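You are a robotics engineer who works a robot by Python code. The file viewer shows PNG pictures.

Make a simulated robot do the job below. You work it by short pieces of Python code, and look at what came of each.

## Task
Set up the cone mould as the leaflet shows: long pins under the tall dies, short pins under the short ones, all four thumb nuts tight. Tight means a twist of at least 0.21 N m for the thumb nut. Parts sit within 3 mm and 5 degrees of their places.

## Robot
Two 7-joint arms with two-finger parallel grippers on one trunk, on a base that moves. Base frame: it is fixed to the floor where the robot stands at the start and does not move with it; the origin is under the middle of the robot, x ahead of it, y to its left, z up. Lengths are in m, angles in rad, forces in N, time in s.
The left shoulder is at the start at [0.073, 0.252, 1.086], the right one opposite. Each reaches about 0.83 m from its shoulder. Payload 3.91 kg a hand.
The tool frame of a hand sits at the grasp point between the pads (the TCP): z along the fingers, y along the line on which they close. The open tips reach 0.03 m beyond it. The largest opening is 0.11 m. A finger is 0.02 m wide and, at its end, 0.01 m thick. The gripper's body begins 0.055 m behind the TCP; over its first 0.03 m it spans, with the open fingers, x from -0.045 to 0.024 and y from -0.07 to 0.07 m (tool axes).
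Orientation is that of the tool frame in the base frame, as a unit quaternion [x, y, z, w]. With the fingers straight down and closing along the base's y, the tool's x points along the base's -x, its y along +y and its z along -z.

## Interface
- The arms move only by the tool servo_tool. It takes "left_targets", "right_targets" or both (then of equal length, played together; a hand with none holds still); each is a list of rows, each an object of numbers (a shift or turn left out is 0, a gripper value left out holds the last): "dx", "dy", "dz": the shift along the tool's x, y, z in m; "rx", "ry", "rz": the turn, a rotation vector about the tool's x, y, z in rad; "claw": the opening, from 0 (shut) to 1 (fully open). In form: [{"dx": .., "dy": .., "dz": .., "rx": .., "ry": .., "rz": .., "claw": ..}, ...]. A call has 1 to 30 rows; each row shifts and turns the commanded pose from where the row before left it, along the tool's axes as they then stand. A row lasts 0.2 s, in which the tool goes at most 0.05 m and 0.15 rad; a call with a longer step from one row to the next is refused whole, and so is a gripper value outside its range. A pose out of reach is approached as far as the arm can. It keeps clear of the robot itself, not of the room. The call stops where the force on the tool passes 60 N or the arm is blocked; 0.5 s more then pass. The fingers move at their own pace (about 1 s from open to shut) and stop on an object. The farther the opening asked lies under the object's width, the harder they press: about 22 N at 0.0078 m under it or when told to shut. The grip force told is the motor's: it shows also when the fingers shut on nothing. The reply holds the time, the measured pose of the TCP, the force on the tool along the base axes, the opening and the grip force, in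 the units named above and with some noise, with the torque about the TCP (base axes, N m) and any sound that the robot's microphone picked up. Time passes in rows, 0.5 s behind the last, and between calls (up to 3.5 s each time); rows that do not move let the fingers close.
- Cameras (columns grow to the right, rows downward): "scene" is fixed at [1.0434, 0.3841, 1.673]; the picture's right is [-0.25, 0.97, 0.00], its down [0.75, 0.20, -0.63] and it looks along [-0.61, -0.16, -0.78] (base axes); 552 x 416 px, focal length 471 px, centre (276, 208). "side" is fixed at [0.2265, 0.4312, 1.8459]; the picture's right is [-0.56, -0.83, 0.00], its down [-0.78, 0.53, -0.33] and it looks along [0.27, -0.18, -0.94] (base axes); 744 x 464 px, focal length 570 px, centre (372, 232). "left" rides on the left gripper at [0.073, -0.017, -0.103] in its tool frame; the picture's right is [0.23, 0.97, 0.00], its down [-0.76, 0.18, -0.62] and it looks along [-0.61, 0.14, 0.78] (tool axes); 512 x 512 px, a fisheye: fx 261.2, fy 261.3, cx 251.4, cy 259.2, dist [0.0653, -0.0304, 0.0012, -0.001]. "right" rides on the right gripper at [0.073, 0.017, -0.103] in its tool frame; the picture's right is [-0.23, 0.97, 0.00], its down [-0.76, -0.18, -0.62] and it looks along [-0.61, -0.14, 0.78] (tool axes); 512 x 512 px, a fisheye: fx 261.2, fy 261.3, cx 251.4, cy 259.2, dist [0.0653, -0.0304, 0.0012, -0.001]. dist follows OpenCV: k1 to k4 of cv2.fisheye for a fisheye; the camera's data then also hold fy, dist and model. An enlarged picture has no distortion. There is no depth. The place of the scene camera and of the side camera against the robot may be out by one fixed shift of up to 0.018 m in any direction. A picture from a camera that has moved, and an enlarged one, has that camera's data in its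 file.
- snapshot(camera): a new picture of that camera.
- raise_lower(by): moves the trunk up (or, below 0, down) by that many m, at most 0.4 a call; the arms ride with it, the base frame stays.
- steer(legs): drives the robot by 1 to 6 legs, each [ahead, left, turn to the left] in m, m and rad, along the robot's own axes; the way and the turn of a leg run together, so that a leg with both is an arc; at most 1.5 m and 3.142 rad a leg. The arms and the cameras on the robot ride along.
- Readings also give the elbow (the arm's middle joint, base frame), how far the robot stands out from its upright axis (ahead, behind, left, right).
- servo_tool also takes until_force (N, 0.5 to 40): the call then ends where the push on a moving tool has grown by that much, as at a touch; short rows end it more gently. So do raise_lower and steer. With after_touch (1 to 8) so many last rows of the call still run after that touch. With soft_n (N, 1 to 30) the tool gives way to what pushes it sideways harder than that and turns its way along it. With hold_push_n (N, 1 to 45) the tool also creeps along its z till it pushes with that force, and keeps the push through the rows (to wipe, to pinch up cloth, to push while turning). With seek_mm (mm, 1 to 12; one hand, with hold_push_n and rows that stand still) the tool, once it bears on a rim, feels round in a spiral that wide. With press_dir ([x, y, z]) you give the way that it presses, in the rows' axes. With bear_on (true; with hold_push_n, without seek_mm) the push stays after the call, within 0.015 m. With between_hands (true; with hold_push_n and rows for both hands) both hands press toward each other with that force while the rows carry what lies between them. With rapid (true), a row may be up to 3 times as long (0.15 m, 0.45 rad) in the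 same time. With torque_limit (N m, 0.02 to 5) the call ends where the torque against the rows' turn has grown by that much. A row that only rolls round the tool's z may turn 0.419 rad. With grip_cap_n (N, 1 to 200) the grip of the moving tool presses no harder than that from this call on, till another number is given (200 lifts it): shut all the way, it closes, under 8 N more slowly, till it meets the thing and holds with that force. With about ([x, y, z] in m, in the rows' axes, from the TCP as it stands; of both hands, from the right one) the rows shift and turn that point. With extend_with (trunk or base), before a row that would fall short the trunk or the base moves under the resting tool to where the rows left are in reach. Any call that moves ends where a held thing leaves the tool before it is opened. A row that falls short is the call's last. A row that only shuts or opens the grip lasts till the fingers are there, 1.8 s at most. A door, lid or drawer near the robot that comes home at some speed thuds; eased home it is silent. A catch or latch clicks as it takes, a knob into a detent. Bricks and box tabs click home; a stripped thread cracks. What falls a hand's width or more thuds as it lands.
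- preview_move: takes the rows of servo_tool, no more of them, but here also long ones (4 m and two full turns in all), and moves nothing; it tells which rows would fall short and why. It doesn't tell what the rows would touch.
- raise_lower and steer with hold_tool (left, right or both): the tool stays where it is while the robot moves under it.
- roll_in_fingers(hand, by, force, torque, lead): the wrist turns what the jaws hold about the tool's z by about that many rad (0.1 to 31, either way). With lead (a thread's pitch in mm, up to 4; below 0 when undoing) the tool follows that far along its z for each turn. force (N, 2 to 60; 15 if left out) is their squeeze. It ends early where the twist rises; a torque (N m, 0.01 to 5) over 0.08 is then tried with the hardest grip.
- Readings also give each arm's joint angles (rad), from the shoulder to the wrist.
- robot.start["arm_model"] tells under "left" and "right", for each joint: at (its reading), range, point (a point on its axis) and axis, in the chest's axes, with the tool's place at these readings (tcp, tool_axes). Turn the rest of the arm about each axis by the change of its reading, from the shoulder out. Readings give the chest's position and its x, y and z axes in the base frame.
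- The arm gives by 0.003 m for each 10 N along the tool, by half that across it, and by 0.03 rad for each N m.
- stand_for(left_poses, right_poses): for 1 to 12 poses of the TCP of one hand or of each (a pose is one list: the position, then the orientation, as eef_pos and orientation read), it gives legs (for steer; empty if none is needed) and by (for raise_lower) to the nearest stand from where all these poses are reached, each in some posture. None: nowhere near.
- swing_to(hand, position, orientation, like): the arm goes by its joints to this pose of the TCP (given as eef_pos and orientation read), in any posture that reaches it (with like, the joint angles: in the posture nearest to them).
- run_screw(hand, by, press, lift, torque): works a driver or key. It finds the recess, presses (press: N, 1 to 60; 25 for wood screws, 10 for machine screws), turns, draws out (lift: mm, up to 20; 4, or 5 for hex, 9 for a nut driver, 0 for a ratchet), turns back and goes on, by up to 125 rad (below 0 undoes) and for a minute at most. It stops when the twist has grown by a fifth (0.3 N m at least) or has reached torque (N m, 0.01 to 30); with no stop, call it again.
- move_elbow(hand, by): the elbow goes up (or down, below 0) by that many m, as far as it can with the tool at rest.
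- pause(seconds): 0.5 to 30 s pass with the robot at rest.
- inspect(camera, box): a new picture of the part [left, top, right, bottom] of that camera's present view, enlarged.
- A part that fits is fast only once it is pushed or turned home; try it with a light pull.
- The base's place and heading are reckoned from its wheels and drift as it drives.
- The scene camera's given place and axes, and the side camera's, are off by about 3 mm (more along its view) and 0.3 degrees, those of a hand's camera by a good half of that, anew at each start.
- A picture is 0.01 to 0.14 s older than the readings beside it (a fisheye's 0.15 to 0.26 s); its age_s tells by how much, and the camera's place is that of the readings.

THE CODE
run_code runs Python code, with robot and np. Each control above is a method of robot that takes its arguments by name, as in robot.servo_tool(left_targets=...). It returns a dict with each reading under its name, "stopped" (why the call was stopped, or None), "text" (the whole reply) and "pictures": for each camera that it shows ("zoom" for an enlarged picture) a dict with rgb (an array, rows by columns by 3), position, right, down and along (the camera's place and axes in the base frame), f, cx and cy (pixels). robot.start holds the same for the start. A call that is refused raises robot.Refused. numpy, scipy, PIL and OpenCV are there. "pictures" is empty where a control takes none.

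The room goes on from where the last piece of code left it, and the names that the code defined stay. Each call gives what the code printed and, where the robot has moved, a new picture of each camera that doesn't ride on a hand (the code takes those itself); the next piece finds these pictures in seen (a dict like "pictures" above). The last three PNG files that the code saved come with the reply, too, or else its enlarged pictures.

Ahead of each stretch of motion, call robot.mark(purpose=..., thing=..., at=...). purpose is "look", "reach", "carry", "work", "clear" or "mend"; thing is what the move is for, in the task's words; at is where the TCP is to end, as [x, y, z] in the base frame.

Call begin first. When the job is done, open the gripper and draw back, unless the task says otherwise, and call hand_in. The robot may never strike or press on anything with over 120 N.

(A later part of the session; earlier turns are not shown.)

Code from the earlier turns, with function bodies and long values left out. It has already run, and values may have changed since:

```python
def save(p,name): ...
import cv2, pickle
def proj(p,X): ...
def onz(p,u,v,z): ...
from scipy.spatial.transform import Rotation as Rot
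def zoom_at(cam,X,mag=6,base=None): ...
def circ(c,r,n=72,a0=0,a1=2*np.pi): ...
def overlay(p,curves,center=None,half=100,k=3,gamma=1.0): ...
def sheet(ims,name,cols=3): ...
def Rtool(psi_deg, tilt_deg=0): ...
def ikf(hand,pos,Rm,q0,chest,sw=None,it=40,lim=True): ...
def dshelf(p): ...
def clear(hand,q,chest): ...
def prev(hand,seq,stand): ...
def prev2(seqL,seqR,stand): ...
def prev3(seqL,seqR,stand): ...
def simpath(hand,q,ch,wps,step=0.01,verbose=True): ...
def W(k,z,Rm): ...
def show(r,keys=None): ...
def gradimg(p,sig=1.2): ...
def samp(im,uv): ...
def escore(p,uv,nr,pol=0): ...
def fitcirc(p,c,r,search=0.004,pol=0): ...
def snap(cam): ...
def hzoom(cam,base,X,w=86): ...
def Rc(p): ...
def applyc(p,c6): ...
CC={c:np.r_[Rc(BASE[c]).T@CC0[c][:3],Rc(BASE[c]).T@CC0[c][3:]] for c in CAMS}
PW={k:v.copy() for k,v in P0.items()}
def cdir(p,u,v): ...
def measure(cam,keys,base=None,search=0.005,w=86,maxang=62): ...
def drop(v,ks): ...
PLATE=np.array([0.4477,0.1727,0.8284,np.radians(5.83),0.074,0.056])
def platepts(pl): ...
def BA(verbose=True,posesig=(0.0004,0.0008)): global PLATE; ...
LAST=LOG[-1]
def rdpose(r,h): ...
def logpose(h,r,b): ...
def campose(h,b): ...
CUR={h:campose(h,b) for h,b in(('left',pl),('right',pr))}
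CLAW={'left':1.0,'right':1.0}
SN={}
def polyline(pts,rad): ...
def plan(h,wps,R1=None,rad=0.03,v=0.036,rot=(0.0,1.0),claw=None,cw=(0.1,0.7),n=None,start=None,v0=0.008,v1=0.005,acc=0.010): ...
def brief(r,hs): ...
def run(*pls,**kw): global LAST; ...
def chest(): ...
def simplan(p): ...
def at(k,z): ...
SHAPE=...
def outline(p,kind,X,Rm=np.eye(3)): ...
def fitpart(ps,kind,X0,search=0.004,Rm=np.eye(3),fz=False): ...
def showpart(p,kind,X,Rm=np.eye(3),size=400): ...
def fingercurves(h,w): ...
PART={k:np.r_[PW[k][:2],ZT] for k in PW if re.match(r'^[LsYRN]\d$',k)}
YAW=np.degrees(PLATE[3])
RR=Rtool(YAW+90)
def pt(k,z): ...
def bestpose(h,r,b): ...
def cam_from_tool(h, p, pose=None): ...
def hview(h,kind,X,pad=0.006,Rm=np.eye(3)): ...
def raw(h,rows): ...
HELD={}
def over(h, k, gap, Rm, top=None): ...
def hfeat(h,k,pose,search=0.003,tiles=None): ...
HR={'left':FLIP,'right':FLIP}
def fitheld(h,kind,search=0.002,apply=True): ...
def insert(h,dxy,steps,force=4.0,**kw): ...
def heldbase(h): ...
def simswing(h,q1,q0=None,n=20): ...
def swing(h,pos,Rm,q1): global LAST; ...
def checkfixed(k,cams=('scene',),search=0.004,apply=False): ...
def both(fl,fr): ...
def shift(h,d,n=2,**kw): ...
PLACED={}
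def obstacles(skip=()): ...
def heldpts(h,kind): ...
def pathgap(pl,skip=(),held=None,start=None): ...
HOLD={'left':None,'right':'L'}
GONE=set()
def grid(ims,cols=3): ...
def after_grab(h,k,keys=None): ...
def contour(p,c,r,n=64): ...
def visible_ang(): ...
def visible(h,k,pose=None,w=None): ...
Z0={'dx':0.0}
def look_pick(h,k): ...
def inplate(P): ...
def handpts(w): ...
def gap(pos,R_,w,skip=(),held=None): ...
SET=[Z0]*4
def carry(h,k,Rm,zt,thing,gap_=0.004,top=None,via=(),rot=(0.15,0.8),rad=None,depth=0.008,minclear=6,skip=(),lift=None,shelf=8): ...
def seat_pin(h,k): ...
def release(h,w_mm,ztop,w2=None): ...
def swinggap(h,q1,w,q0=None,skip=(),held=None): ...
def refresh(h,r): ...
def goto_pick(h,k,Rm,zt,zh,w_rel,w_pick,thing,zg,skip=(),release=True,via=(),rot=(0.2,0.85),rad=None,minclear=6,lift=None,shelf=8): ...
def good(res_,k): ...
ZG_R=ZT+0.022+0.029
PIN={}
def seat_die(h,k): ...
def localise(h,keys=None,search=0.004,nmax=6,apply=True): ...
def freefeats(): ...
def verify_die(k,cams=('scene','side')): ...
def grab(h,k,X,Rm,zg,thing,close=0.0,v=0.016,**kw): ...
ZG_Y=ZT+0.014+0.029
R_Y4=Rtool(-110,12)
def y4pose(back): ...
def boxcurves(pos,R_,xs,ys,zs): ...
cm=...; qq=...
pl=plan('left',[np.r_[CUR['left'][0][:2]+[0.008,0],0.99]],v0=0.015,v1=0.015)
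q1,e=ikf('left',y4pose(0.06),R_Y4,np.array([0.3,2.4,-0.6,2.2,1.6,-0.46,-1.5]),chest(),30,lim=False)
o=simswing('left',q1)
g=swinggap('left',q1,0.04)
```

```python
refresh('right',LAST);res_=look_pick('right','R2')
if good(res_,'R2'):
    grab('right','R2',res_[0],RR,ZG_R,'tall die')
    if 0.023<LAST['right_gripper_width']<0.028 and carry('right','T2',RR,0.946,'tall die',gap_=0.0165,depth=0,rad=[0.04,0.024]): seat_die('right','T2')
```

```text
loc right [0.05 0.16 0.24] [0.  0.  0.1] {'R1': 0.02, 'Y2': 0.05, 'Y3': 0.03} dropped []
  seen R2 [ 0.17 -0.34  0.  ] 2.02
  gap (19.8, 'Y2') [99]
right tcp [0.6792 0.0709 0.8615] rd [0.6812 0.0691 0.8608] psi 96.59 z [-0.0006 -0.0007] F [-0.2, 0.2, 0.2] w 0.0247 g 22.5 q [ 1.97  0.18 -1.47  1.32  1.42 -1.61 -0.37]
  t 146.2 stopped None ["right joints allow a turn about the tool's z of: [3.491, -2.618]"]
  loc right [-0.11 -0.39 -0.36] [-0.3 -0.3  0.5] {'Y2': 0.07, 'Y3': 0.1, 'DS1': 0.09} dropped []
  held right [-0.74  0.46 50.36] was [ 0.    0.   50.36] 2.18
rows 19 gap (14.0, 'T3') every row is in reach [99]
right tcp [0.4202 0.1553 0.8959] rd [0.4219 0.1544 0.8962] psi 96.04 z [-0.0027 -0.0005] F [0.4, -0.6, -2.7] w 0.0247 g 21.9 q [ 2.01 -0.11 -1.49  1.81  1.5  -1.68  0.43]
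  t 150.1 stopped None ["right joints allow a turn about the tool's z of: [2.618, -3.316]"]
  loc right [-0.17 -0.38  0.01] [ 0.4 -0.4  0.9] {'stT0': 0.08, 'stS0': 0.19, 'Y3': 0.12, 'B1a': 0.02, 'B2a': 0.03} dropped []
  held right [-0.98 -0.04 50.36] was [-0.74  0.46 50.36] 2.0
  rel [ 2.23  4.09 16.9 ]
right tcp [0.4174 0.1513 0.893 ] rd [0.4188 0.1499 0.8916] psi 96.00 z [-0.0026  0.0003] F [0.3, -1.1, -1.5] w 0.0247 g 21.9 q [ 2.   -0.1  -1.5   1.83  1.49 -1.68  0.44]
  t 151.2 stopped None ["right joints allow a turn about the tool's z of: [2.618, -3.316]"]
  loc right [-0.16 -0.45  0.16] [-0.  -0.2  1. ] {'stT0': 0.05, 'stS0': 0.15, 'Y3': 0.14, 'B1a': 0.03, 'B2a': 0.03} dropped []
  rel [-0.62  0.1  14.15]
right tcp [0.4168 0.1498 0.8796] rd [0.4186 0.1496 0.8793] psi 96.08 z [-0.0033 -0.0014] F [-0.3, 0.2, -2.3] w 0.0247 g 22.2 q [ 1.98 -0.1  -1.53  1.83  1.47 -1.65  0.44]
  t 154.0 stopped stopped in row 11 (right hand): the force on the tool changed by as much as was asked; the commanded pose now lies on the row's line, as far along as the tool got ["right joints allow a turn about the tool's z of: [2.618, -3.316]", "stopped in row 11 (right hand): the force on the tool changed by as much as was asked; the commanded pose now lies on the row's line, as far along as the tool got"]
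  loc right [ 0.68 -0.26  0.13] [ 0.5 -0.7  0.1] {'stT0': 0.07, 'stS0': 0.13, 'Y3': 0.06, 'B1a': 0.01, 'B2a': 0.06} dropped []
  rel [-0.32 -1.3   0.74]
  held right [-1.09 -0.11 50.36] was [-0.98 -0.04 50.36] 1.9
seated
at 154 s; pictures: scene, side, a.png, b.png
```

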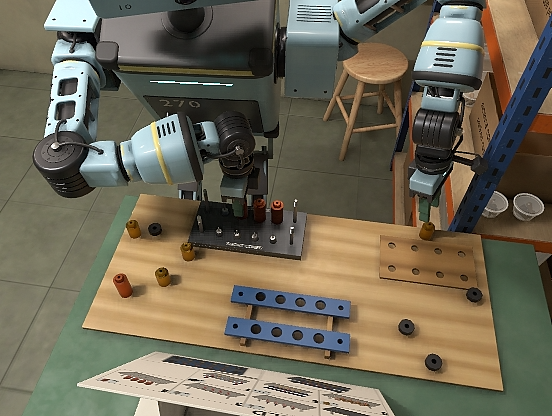

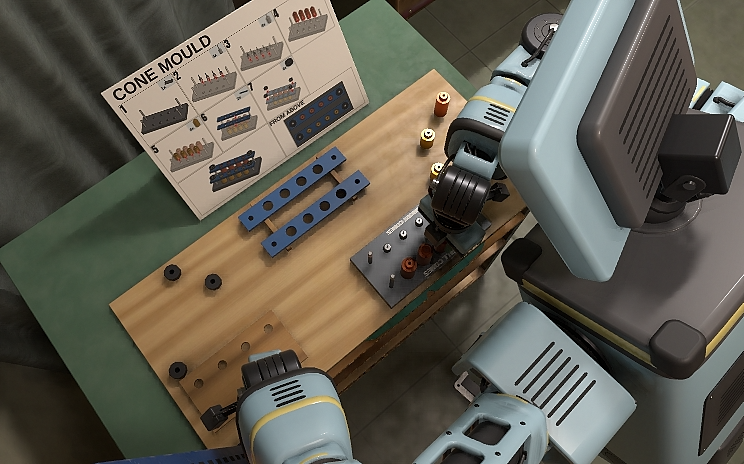

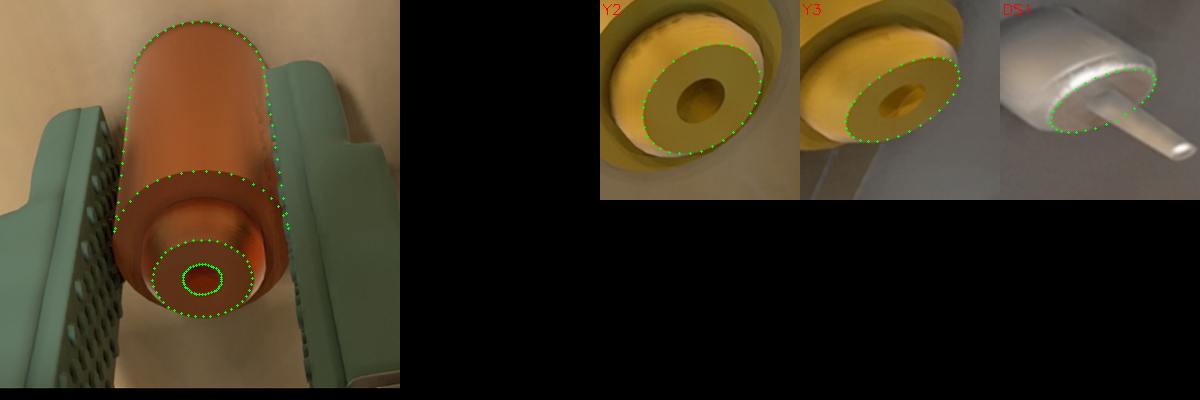

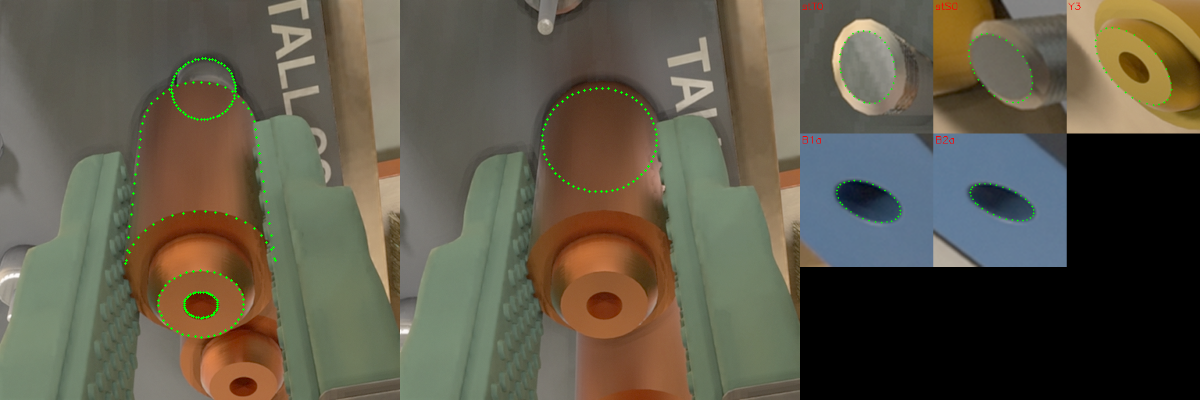

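```python
def seat_die(h,k):
    kind=HOLD[h];tgt=PW[k]+0.3*np.r_[(PIN[k]-PW[k])[:2],0];GONE.add('D'+k)
    ims=localise(h);p,X,Rm=fitheld(h,kind);rel=heldbase(h)-tgt;print('  rel',np.round(rel*1000,2))
    im0=overlay(p,[np.repeat(outline(p,kind,X,Rm)[2],2,0),circ(PW[k],0.0077,120)],k=400/512,gamma=0.6)
    R_=CUR[h][1];dz=rel[2]-0.0148;n=max(2,int(np.ceil(dz/0.007)));w=np.r_[0.3,np.linspace(1.3,0.6,n-1)];w/=w.sum();rows=[]
    for i in range(n):
        v=R_.T@np.r_[-rel[:2]*(i==0),-dz*w[i]];rows.append(dict(dx=v[0],dy=v[1],dz=v[2]))
    run(raw(h,rows+SET));localise(h);rel=heldbase(h)-tgt;print('  rel',np.round(rel*1000,2))
    ok=False
    if np.linalg.norm(rel[:2])<0.0025:
        n1=int((rel[2]-0.0105)/0.0015)+1
        insert(h,-rel[:2],[0.0003]+[0.0015]*n1+[0.0025]*3+[0.0013]*5,force=6)
        localise(h);rel=heldbase(h)-tgt;print('  rel',np.round(rel*1000,2));ok=rel[2]<0.0015
    p,X,Rm=fitheld(h,kind,apply=False)
    sheet([im0,overlay(p,[circ(PW[k],0.013,120)],k=400/512,gamma=0.6),cv2.resize(grid(ims),(400,267))],'b.png',3)
    if ok: PLACED[k]=(*PW[k][:2],0.013,PW[k][2]+SHAPE[kind]['h']);HOLD[h]=None
    print('seated' if ok else 'NOT SEATED');return ok
res_=goto_pick('right','R1',RR,0.94,0.915,40,40,'tall die',ZG_R,skip=['T2'],rad=[0.012,0.02])
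sheet(verify_die('T2')+verify_die('T4'),'b.png',4)
```

```text
rows 20 gap (16.7, 'R1') every row is in reach [99]
right tcp [ 0.6589 -0.0233  0.9162] rd [ 0.6609 -0.0229  0.9161] psi 96.10 z [0.0044 0.0019] F [0.8, -0.2, -0.6] w 0.0399 g 0.0 q [ 2.03  0.48 -1.4   1.67  1.51 -1.71 -0.3 ]
  t 158.3 stopped None ["right joints allow a turn about the tool's z of: [3.316, -2.618]"]
  loc right [ 0.48 -0.08  0.47] [-0.1 -0.1 -0.2] {'Y1': 0.06, 'N1': 0.06} dropped []
  seen R1 [-0.41 -0.27  0.  ] 2.02
  die T2 [-0.8  -1.31 -0.14] 2.17
  die T4 [ 0.69  0.09 -0.3 ] 2.08
at 158 s; pictures: scene, side, a.png, b.png
```

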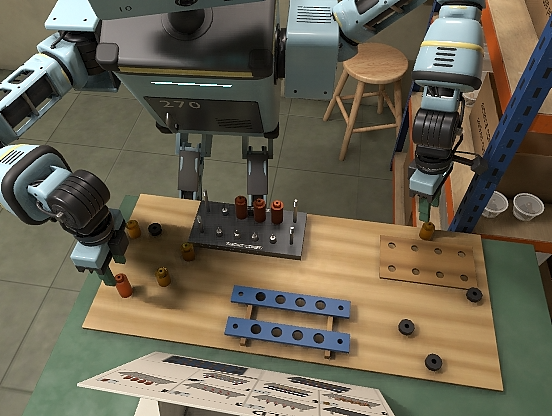

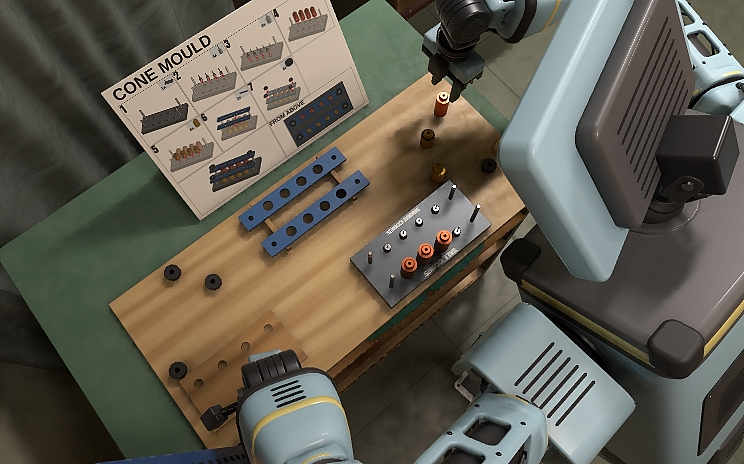

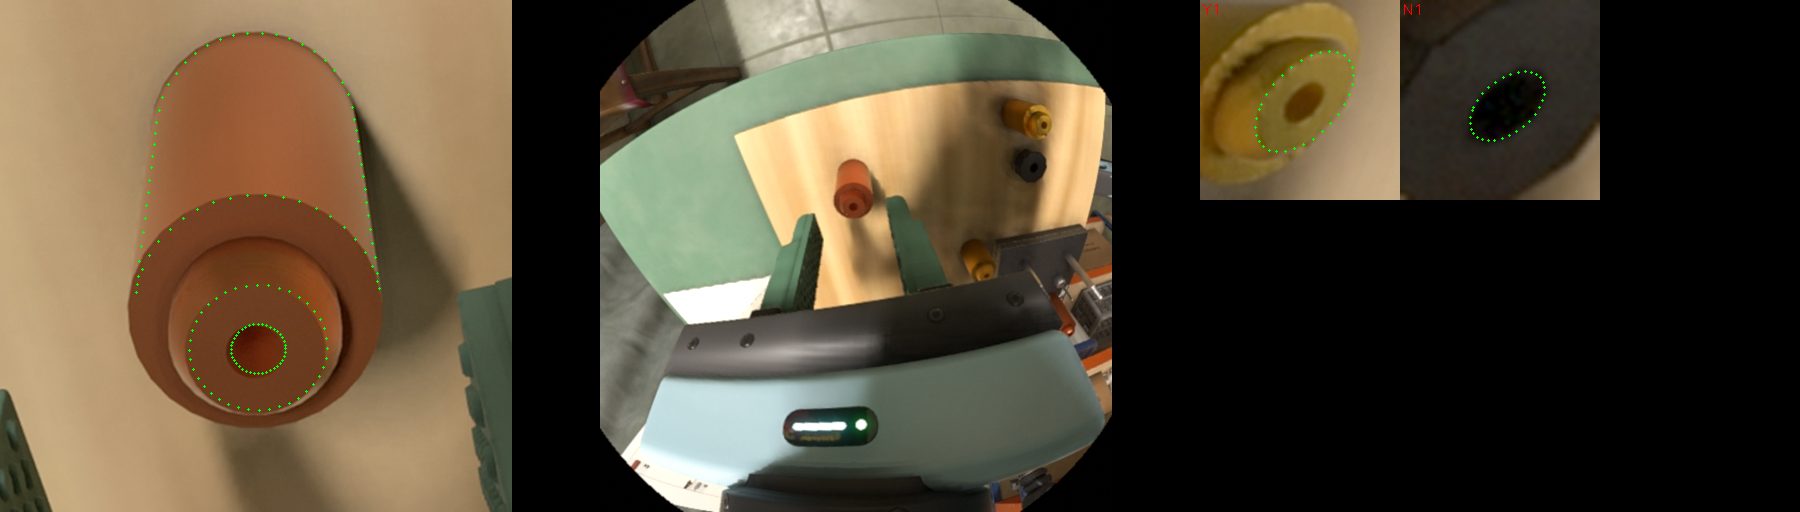

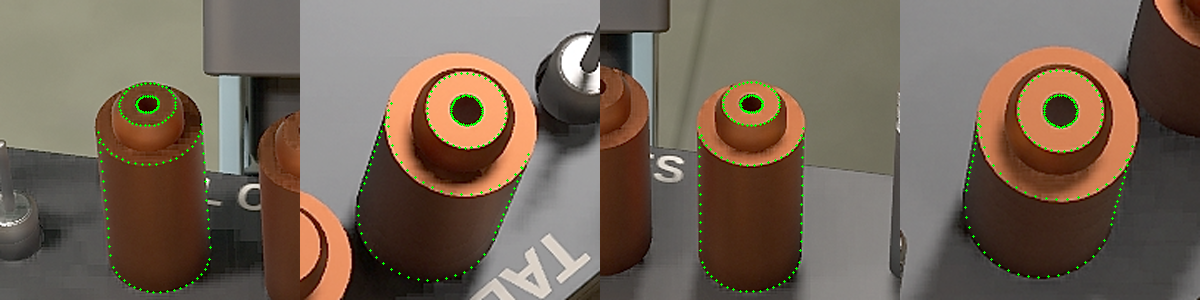

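```python
if good(res_,'R1'):
    grab('right','R1',res_[0],RR,ZG_R,'tall die')
    if 0.023<LAST['right_gripper_width']<0.028 and carry('right','T1',RR,0.953,'tall die',gap_=0.043,depth=0,rad=[0.04,0.02]): seat_die('right','T1')
```

```text
gap (47.7, 'Y2') [99]
right tcp [ 0.6582 -0.0245  0.861 ] rd [ 0.6591 -0.0257  0.8615] psi 96.67 z [-0.0033  0.0005] F [0.8, 0.0, 0.9] w 0.0266 g 21.7 q [ 1.94  0.48 -1.44  1.66  1.43 -1.63 -0.32]
  t 160.7 stopped None ["right joints allow a turn about the tool's z of: [3.316, -2.618]"]
  loc: too few ['N1']
  held right [ 0.12 -0.41 50.17] was [ 0.   -0.   50.17] 2.19
rows 19 gap (14.0, 'T2') every row is in reach [99]
right tcp [0.4221 0.1122 0.9229] rd [0.4228 0.1122 0.9227] psi 96.57 z [-0.0004  0.0016] F [0.6, -0.1, -3.1] w 0.0266 g 21.9 q [ 2.09  0.01 -1.49  1.96  1.59 -1.65  0.46]
  t 164.6 stopped None ["right joints allow a turn about the tool's z of: [2.443, -3.316]"]
  loc right [-0.37  0.4  -0.29] [ 0.3 -0.4  1.3] {'stT0': 0.03, 'stS0': 0.14, 'Y3': 0.03, 'N1': 0.08, 'Y2': 0.16, 'B1a': 0.06} dropped []
  held right [ 0.07 -0.4  50.17] was [ 0.12 -0.41 50.17] 2.08
  rel [-0.15  0.32 43.78]
right tcp [0.4233 0.1134 0.8927] rd [0.4237 0.1128 0.8927] psi 96.57 z [-0.0005  0.0013] F [-0.4, -1.2, -1.8] w 0.0266 g 22.1 q [ 2.05  0.01 -1.55  1.96  1.53 -1.61  0.45]
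  t 166.5 stopped None ["right joints allow a turn about the tool's z of: [2.618, -3.316]"]
  loc right [-0.17  0.1   0.37] [ 0.5 -0.4  1. ] {'stT0': 0.04, 'stS0': 0.11, 'Y3': 0.1, 'B1a': 0.04, 'B2a': 0.02} dropped []
  rel [ 1.28  1.24 14.2 ]
right tcp [0.4214 0.1115 0.8785] rd [0.4223 0.1114 0.8774] psi 96.60 z [0.0003 0.0012] F [0.5, 0.3, -2.7] w 0.0266 g 22.1 q [ 2.02  0.01 -1.57  1.97  1.5  -1.6   0.46]
  t 169.2 stopped stopped in row 11 (right hand): the force on the tool changed by as much as was asked; the commanded pose now lies on the row's line, as far along as the tool got ["right joints allow a turn about the tool's z of: [2.618, -3.316]", "stopped in row 11 (right hand): the force on the tool changed by as much as was asked; the commanded pose now lies on the row's line, as far along as the tool got"]
  loc right [0.2  0.2  0.33] [ 0.  -0.2  0.6] {'stT0': 0.0, 'stS0': 0.08, 'Y3': 0.08, 'B2a': 0.03} dropped []
  rel [-0.26 -0.55  0.  ]
  held right [ 0.07 -0.44 50.17] was [ 0.07 -0.4  50.17] 1.96
seated
at 169 s; pictures: scene, side, a.png, b.png
```

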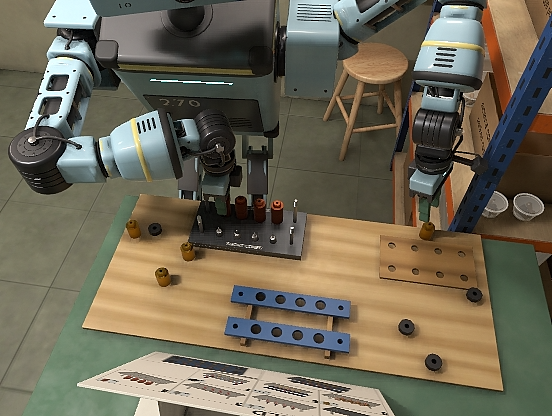

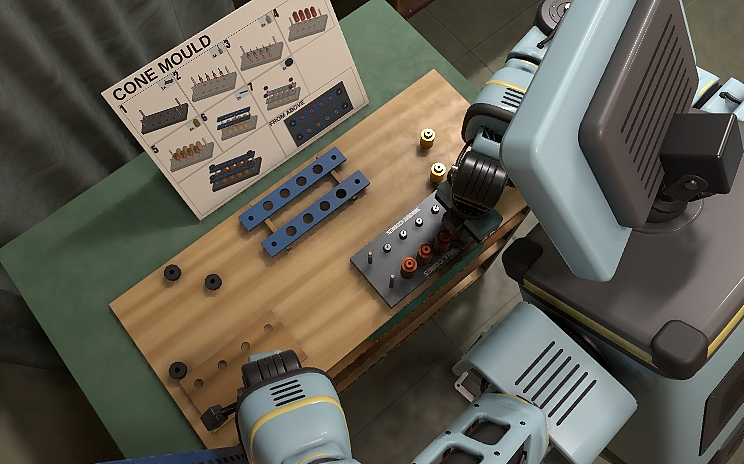

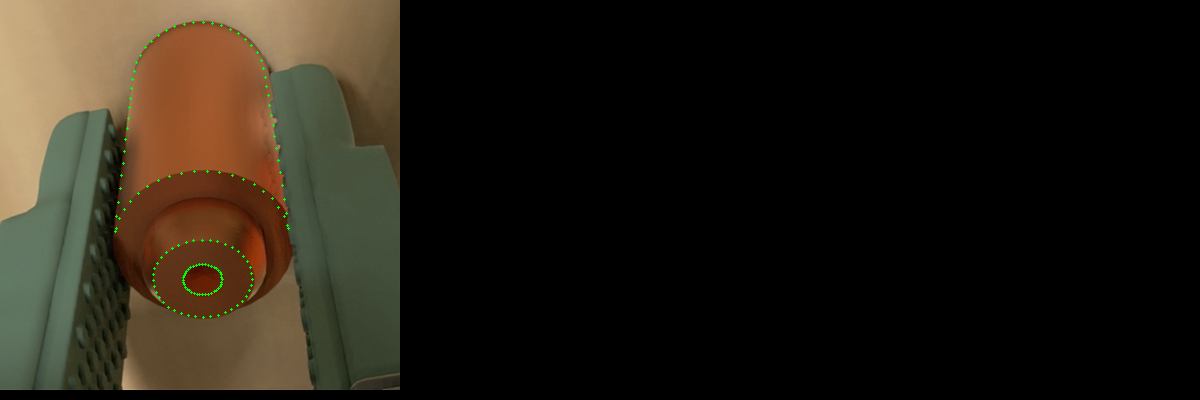

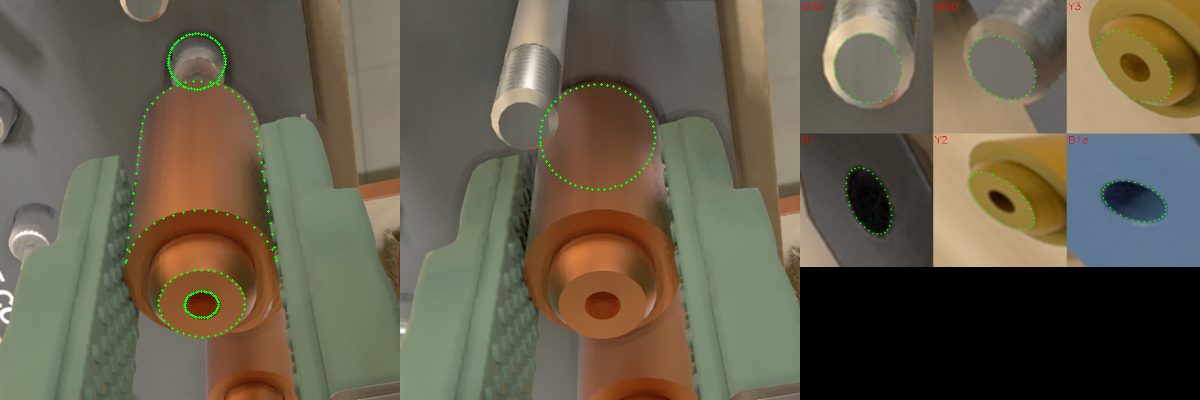

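```python
print(LAST['time_s'],LAST['right_gripper_width'],LAST['left_gripper_width'],CLAW,HOLD,list(PART),list(PLACED))
for h in('left','right'):
    b,_=snap(h);print(h,b['position'],SN[h]['position'])
for k in('Y1','Y2','Y3'):
    print(k,[(ps,gap(pt(k,ZG_Y),Rtool(YAW+90+ps),0.038,skip=[k])) for ps in(0,30,-30,-60,-90,60)])
print('S place',gap(np.r_[PW['S1'][:2],PLATE[2]+0.043],RR,0.036,skip=['S1']),gap(np.r_[PW['S3'][:2],PLATE[2]+0.043],RR,0.036,skip=['S3']))
save(robot.snapshot(camera='scene')['pictures']['scene'],'a.png')
```

```text
169.2 0.0266 0.0398 {'left': 0.36363636363636365, 'right': 0.0} {'left': None, 'right': None} ['Y1', 'Y2', 'Y3', 'N1', 'Y4', 'N2', 'N3', 'N4'] ['T4', 'T3', 'T2', 'T1', 'S4', 'S3', 'S2', 'S1']
left [0.3469 0.5979 1.0273] [0.3468 0.5979 1.0275]
right [0.4147 0.0364 0.9811] [0.4147 0.0364 0.9811]
Y1 [(0, (20.3, 'N1')), (30, (20.0, 'N1')), (-30, (8.0, 'N1')), (-60, (0.0, 'N1')), (-90, (0.1, 'N1')), (60, (7.5, 'N1'))]
Y2 [(0, (28.4, 'Y3')), (30, (41.0, 'Y3')), (-30, (28.9, 'Y3')), (-60, (30.4, 'Y3')), (-90, (45.4, 'Y3')), (60, (54.6, 'Y3'))]
Y3 [(0, (0.0, 'plate')), (30, (0.0, 'plate')), (-30, (0.0, 'plate')), (-60, (2.2, 'plate')), (-90, (15.6, 'plate')), (60, (8.0, 'plate'))]
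S place (13.5, 'T1') (13.5, 'T3')
at 169 s; pictures: a.png
```

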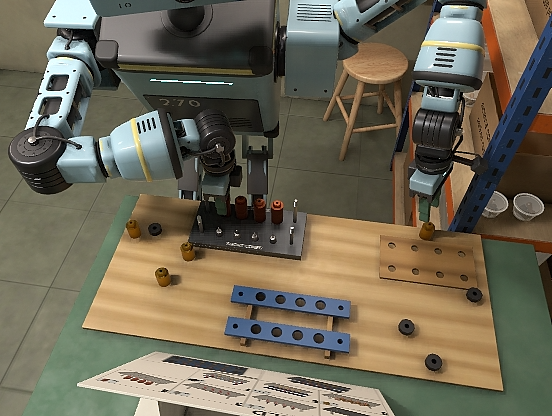

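```python
res_=goto_pick('right','Y2',RR,0.942,0.897,40,40,'short die',ZG_Y,skip=['T1'],rad=[0.012,0.03])
sheet(verify_die('T1'),'b.png',2)
```

```text
rows 18 gap (13.6, 'stT0') every row is in reach [99]
right tcp [0.6156 0.0411 0.8968] rd [0.6165 0.0411 0.897 ] psi 96.18 z [0.0012 0.0013] F [1.1, 0.4, 0.6] w 0.0403 g 0.0 q [ 2.03  0.32 -1.48  1.67  1.5  -1.64 -0.14]
  t 173.2 stopped None ["right joints allow a turn about the tool's z of: [3.142, -2.793]"]
  loc right [-0.23  0.78  0.22] [-0.1  0.1 -0.3] {'Y3': 0.05, 'N1': 0.05} dropped []
  seen Y2 [-0.48 -0.24  0.  ] 2.26
  die T1 [-1.17 -0.42 -0.16] 2.01
at 173 s; pictures: scene, side, a.png, b.png
```

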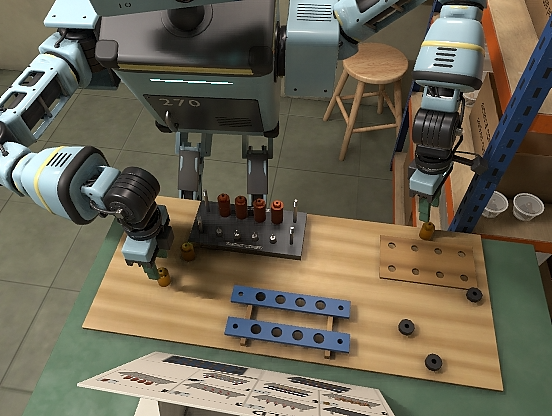

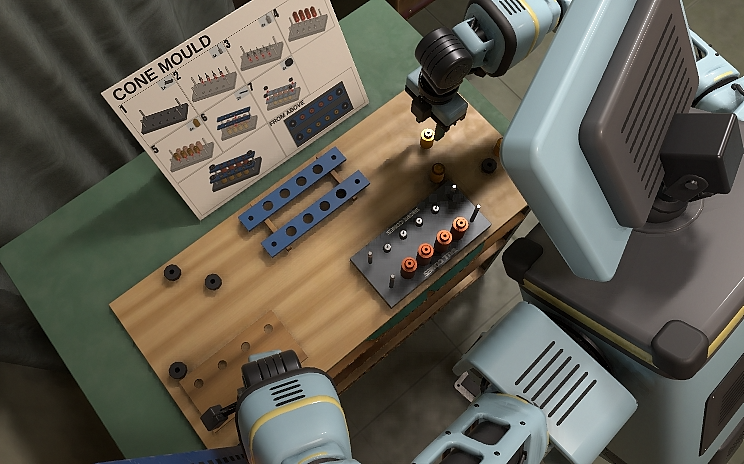

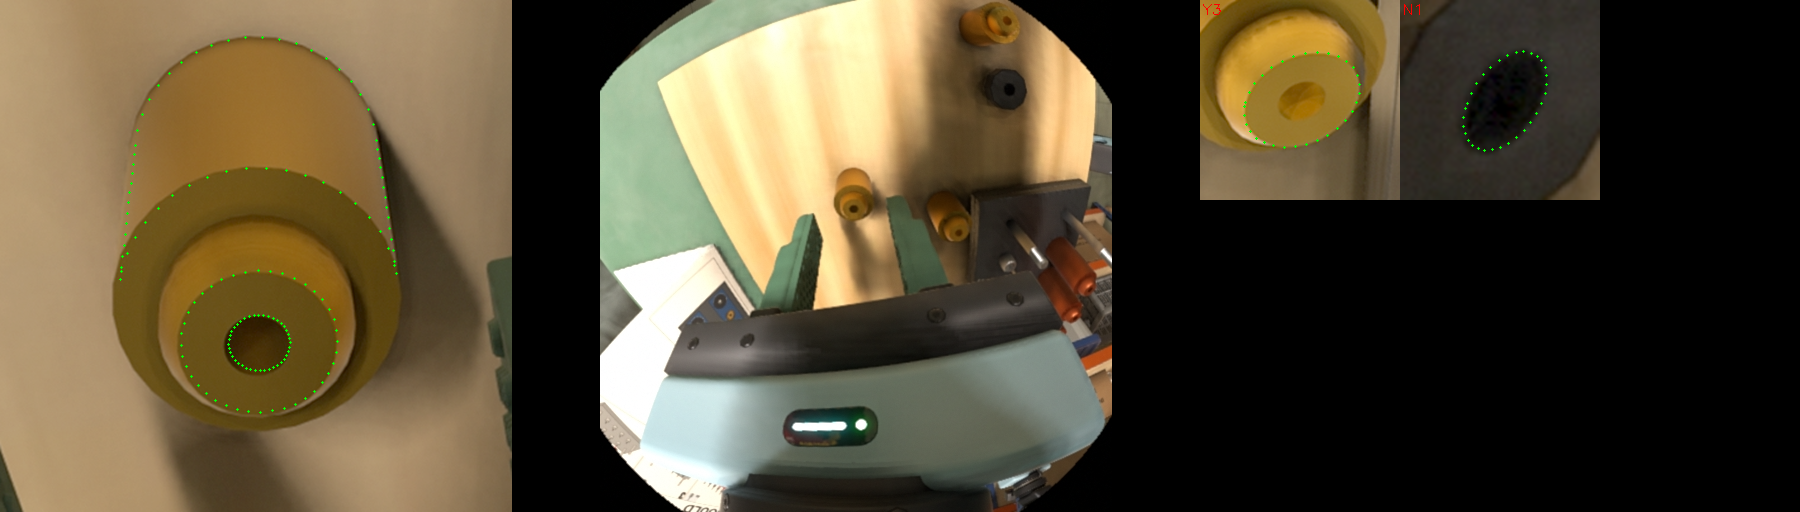

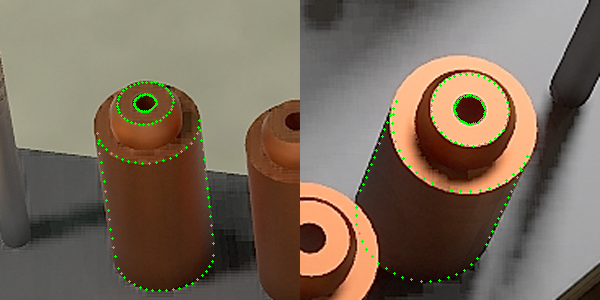

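```python
refresh('left',LAST);res_L=look_pick('left','Y4')
if good(res_L,'Y4'):
    X=res_L[0];PART['Y4']=X;e=y4pose(0)
    pl=plan('left',[y4pose(0.04),e],R_Y4,rad=0.006,v=0.022,acc=0.008,v1=0.003);qq,cm=simplan(pl);g=pathgap(pl,['Y4']);print(len(pl['rows']),qq,cm,g)
    if cm.min()>12:
        robot.mark(purpose='reach',thing='short die',at=list(e));run(raw('left',pl['rows']+[Z0,{'claw':0.0}]))
        PART.pop('Y4');HOLD['left']='Y';pos,R_=CUR['left'];HELD['left']=R_.T@(X-pos)
        ims=localise('left');pos,R_=CUR['left'];HR['left']=R_.T;HELD['left']=R_.T@(X-pos);HELD['left'][1]=0
        p,Xh,Rm=fitheld('left','Y',search=0.004);sheet([showpart(p,'Y',Xh,Rm,size=400),grid(ims)],'a.png',2)
```

```text
loc left [0.25 0.93 0.24] [ 0.  -0.2  0.5] {'W13': 0.07, 'W12': 0.02, 'W14': 0.08, 'W23': 0.1, 'W22': 0.04, 'W24': 0.04} dropped []
  seen Y4 [-0.17  0.2   0.  ] 1.81
6 [ 0.35  2.31 -0.59  2.22  1.54 -0.55 -1.5 ] [38. 23. 39. 48. 16.] (129.4, 'N2')
left tcp [0.35   0.559  0.8525] rd [0.3508 0.5594 0.8527] psi -109.75 z [0.0704 0.1955] F [0.2, 0.2, 0.5] w 0.0261 g 22.0 q [ 0.41  2.24 -0.59  2.21  1.52 -0.64 -1.5 ]
  elbow [0.1423, 0.521, 1.2784] clear [26. 11. 33. 48. 23.]
  t 175.2 stopped None ["left joints allow a turn about the tool's z of: [1.396, -4.538]"]
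  loc left [0.44 0.93 0.39] [ 0.1 -0.1  0. ] {'W13': 0.1, 'W12': 0.03, 'W23': 0.06, 'W24': 0.1, 'W22': 0.04} dropped ['W14']
  held left [-6.22 -0.17 41.68] was [-6.25  0.   41.68] 1.94
at 175 s; pictures: scene, side, a.png
```

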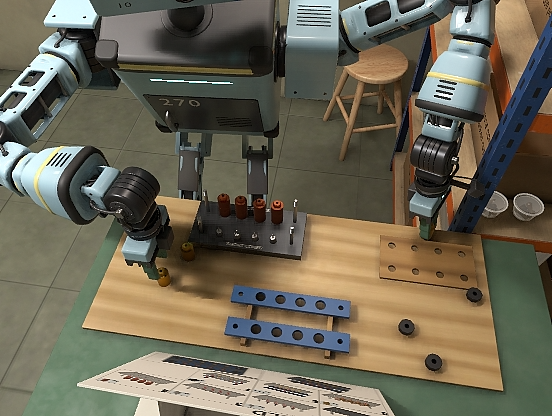

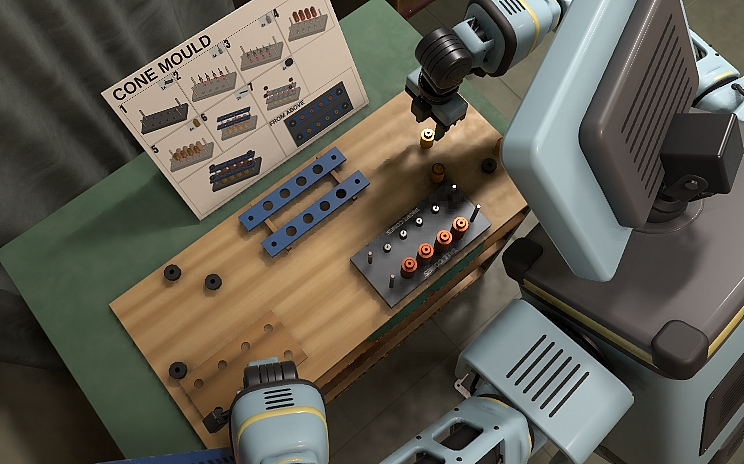

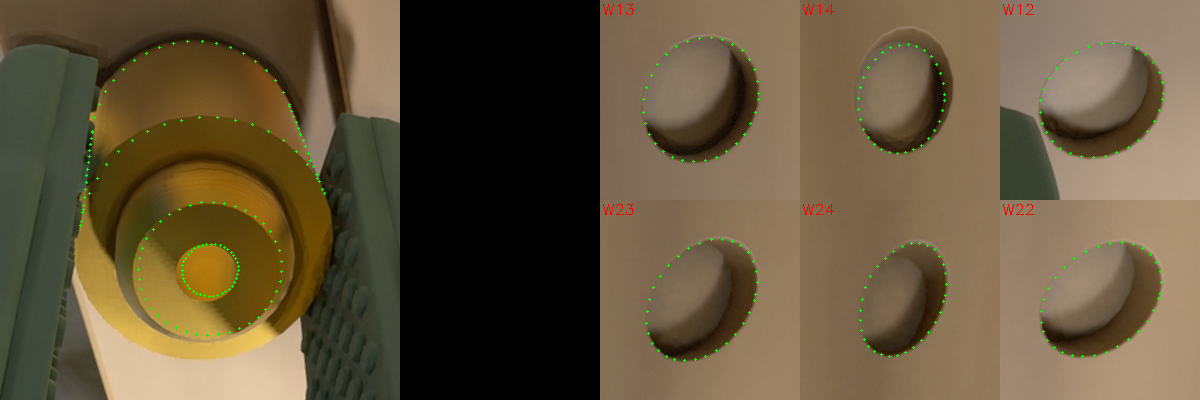

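```python
R_S4=Rot.from_euler('z',YAW-90+109.75,degrees=True).as_matrix()@CUR['left'][1]
p0=CUR['left'][0];e=over('left','S4',0.027,R_S4);print(e)
def simtrace(p):
    h=p['h'];q=np.array(LAST[h+'_joint angles']);out=[]
    for x,R_ in zip(p['pos'],p['Rs']):
        q,e_=ikf(h,x,R_,q,chest());out.append((clear(h,q,chest()).min(),round(q[1],2)))
    return ' '.join('%d/%.2f'%o for o in out),np.round(q,2)
for via,rot in [([(0.40,0.50,0.90),(0.47,0.36,0.945)],(0.15,0.8)),([(0.44,0.53,0.89),(0.51,0.38,0.945)],(0.15,0.8)),([(0.36,0.48,0.90),(0.44,0.36,0.945)],(0.15,0.8))]:
    pl=plan('left',[p0+[0,-0.003,0.025]]+[np.array(v) for v in via]+[np.r_[e[:2],0.945],e],R_S4,rad=[0.012,0.05,0.05,0.02],rot=rot,v1=0.003)
    print(via,*simtrace(pl),pathgap(pl,['S4'],heldpts('left','Y')),robot.preview_move(left_targets=pl['rows'])['text'])
q0,_=ikf('left',p0+[0,-0.004,0.035],CUR['left'][1],np.array(LAST['left_joint angles']),chest());print('lift',np.round(q0,2),clear('left',q0,chest()))
for sw in(55,62,70):
    q1,er=ikf('left',np.r_[e[:2],0.96],R_S4,np.array([-0.4,2.4,0.9,2.3,1.8,-1.0,-0.3]),chest(),sw,lim=False);o=simswing('left',q1,q0)
    print(sw,np.round(q1,2),o[:,2].min().round(3),'tilt',o[:,3].max().round(1),o[:,4:].min(0),swinggap('left',q1,0.026,q0,held=heldpts('left','Y')))
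```

```text
[0.4692 0.2358 0.8977]
[(0.4, 0.5, 0.9), (0.47, 0.36, 0.945)] 16/2.26 23/2.29 26/2.30 32/2.32 41/2.36 56/2.42 74/2.48 95/2.56 99/2.57 101/2.57 103/2.57 104/2.57 104/2.57 105/2.57 105/2.57 105/2.57 [-0.49  2.57  0.95  2.26  1.73 -1.27 -0.15] (15.8, 'stS5') every row is in reach
[(0.44, 0.53, 0.89), (0.51, 0.38, 0.945)] 15/2.26 21/2.29 19/2.27 18/2.26 25/2.29 38/2.35 54/2.41 73/2.48 93/2.55 98/2.57 100/2.57 102/2.57 103/2.57 104/2.57 105/2.57 105/2.57 105/2.57 105/2.57 [-0.49  2.57  0.95  2.26  1.73 -1.27 -0.15] (17.4, 'stS5') every row is in reach
[(0.36, 0.48, 0.9), (0.44, 0.36, 0.945)] 15/2.26 21/2.30 29/2.33 40/2.36 48/2.39 59/2.43 74/2.48 94/2.55 100/2.57 102/2.57 103/2.57 104/2.57 104/2.57 105/2.57 105/2.57 105/2.57 [-0.49  2.57  0.95  2.26  1.73 -1.27 -0.15] (16.1, 'stS5') every row is in reach
lift [ 0.5   2.32 -0.61  2.24  1.66 -0.66 -1.61] [43. 28. 42. 51. 20.]
55 [-0.29  2.57  0.94  2.24  1.94 -1.29 -0.27] 0.888 tilt 15.1 [43. 28. 42. 51. 20.] (20.3, 'stS5')
62 [-0.39  2.52  1.06  2.24  1.88 -1.4  -0.23] 0.888 tilt 15.4 [43. 28. 42. 51. 20.] (15.7, 'stS5')
70 [-0.53  2.46  1.22  2.24  1.83 -1.52 -0.19] 0.888 tilt 16.1 [43. 28. 42. 51. 20.] (9.5, 'stS5')
at 175 s; pictures: scene, side
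```

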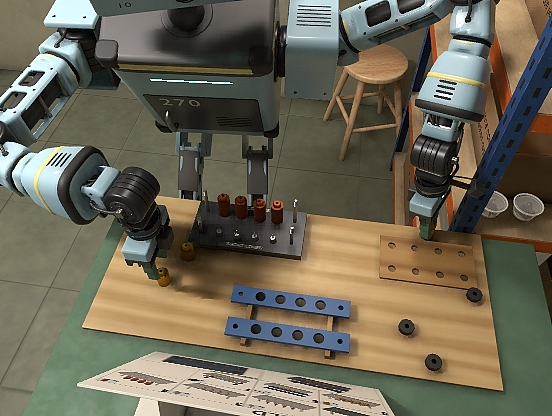

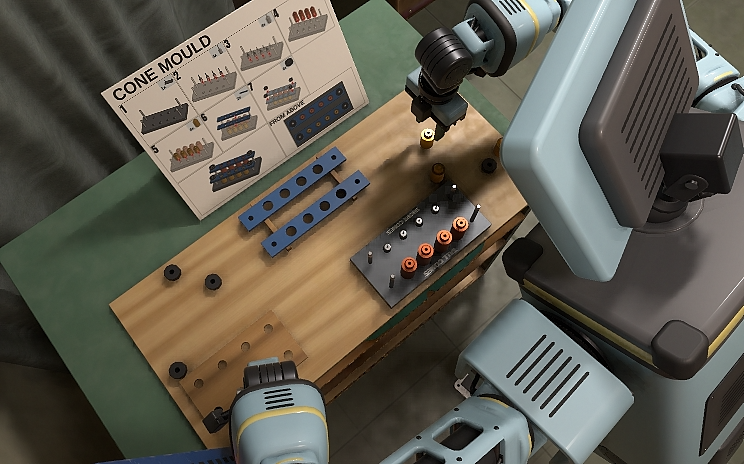

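```python
if carry('left','S4',R_S4,0.945,'short die',gap_=0.027,depth=0,lift=p0[2]+0.025,via=[np.array([0.39,0.495,0.90]),np.array([0.465,0.36,0.945])],rad=[0.012,0.05,0.05,0.02]):
    print('die axis',CUR['left'][1]@HR['left'][:,2]);seat_die('left','S4')
```

```text
rows 20 gap (15.7, 'stS5') every row is in reach [30. 15. 36. 47. 21.]
left tcp [0.468  0.2325 0.8969] rd [0.4692 0.2324 0.8967] psi -84.00 z [-0.0253  0.2085] F [0.3, -0.1, -1.1] w 0.0261 g 21.8 q [-0.63  2.52  1.1   2.25  1.68 -1.41 -0.13]
  elbow [0.3758, 0.4653, 1.191] clear [108.  93. 224. 402. 337.]
  t 179.3 stopped None ["left joints allow a turn about the tool's z of: [2.793, -3.142]"]
die axis [ 0.0037 -0.0018  1.    ]
  loc left [0.73 0.41 0.95] [ 0.2 -1.   0.6] {'stS5': 0.11, 'stT5': 0.12, 'ET4': 0.19, 'B1a': 0.04, 'B2a': 0.07} dropped []
  held left [-6.5  -0.3  41.62] was [-6.22 -0.17 41.68] 2.01
  rel [-0.84 -3.   27.11]
left tcp [0.4679 0.2352 0.8869] rd [0.4693 0.2351 0.8874] psi -83.94 z [-0.0244  0.2081] F [-0.7, 0.2, -1.1] w 0.0261 g 22.6 q [-0.71  2.49  1.14  2.25  1.62 -1.44 -0.12]
  elbow [0.3776, 0.4731, 1.1713] clear [104.  89. 221. 401. 336.]
  t 180.6 stopped None ["left joints allow a turn about the tool's z of: [2.793, -3.142]"]
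  loc left [ 0.64  1.11 -0.73] [ 0.2 -0.4  0.5] {'stS5': 0.06, 'stT5': 0.1, 'ET4': 0.14, 'B1a': 0.03, 'B2a': 0.03} dropped []
  rel [-1.02  0.42 15.45]
left tcp [0.4702 0.2348 0.8706] rd [0.4723 0.2349 0.8709] psi -83.91 z [-0.0238  0.2077] F [0.1, 0.2, 0.8] w 0.0261 g 21.8 q [-0.73  2.5   1.11  2.24  1.58 -1.42 -0.12]
  elbow [0.3797, 0.47, 1.1651] clear [107.  92. 223. 401. 336.]
  t 183.4 stopped stopped in row 12 (left hand): the force on the tool changed by as much as was asked; the commanded pose now lies on the row's line, as far along as the tool got ["left joints allow a turn about the tool's z of: [2.793, -3.142]", "stopped in row 12 (left hand): the force on the tool changed by as much as was asked; the commanded pose now lies on the row's line, as far along as the tool got"]
  loc left [ 0.48  1.85 -0.04] [ 0.2 -0.2  0.1] {'stS5': 0.1, 'ET4': 0.16, 'stT5': 0.08, 'B1a': 0.03, 'B2a': 0.01} dropped []
  rel [ 1.18  0.76 -0.17]
  held left [-6.4  -0.25 41.65] was [-6.5  -0.3  41.62] 1.99
seated
at 183 s; pictures: scene, side, b.png
```

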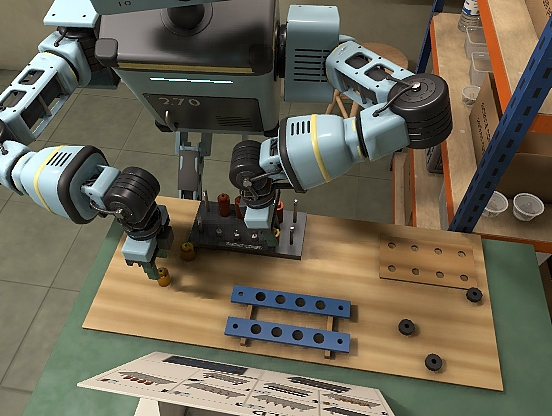

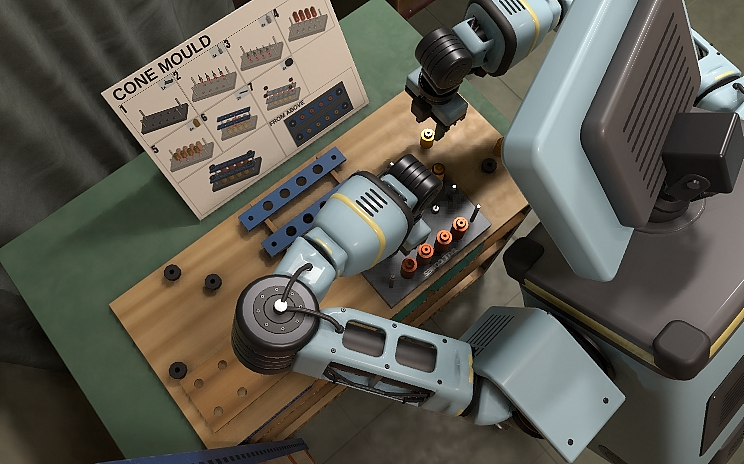

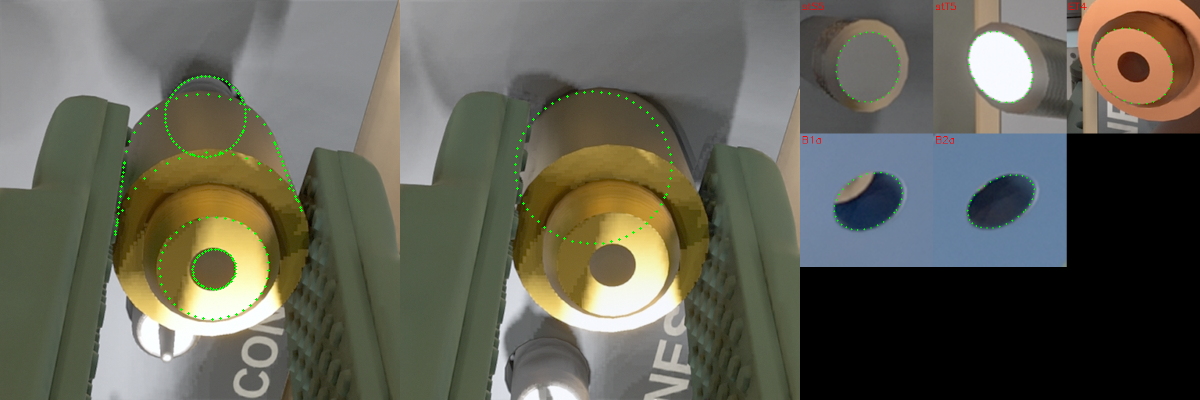

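```python
ims=[]
for b_ in('B1','B2'):
    a,b=PW[b_+'a'],PW[b_+'b'];c=(a+b)/2;u_=(b-a)/np.linalg.norm(b-a);v_=np.array([u_[1],-u_[0],0]);print(b_,c,np.linalg.norm(b-a),np.degrees(np.arctan2(-u_[0],u_[1])),a[2],b[2])
    for s in(-0.06,0.06):
        z=applyc(zoom_at('scene',c+s*u_*1.4),CC['scene'])
        for t in(s/3,s,s/0.6):
            r_=0.005 if abs(t)>0.09 else 0.010
            if 5<proj(z,c+t*u_)[0,0]<547:
                uv,rr,_,_=fitcirc(z,c+t*u_,r_,0.001);print('   ',round(t,3),'r',round(rr*1000,2),np.round((onz(z,*uv,c[2])-c-t*u_)*1000,2))
        t=np.linspace(-0.12,0.12,200)[:,None];w=np.linspace(-.017,.017,30)[:,None]
        cv=[c+t*u_+0.017*v_,c+t*u_-0.017*v_,c+t*u_+0.017*v_-[0,0,.008],c+0.12*u_+w*v_,c-0.12*u_+w*v_]
        ims.append(overlay(z,cv,k=1.3))
sheet(ims,'a.png',2)
```

```text
B1 [0.6019 0.3102 0.8326] 0.20003878219247878 6.263178460885744 0.8325324240285856 0.8326527341371883
    -0.02 r 10.38 [0.03 0.01 0.01]
    -0.06 r 10.38 [-0.01 -0.1   0.04]
    -0.1 r 5.12 [ 0.07 -0.05  0.06]
    0.02 r 10.36 [-0.04 -0.08 -0.01]
    0.06 r 10.37 [-0.06 -0.07 -0.04]
    0.1 r 5.07 [-0.02 -0.03 -0.06]
B2 [0.6705 0.3209 0.8326] 0.20000764317867745 6.271748576610258 0.8325178218484378 0.832626320663173
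    -0.02 r 10.42 [-0.01  0.02  0.01]
    -0.06 r 10.44 [-0.03  0.01  0.03]
    -0.1 r 5.14 [-0.01 -0.02  0.05]
    0.02 r 10.4 [-0.04  0.04 -0.01]
    0.06 r 10.41 [-0.01  0.04 -0.03]
    0.1 r 5.15 [-0.02 -0.02 -0.05]
at 183 s; pictures: a.png
```

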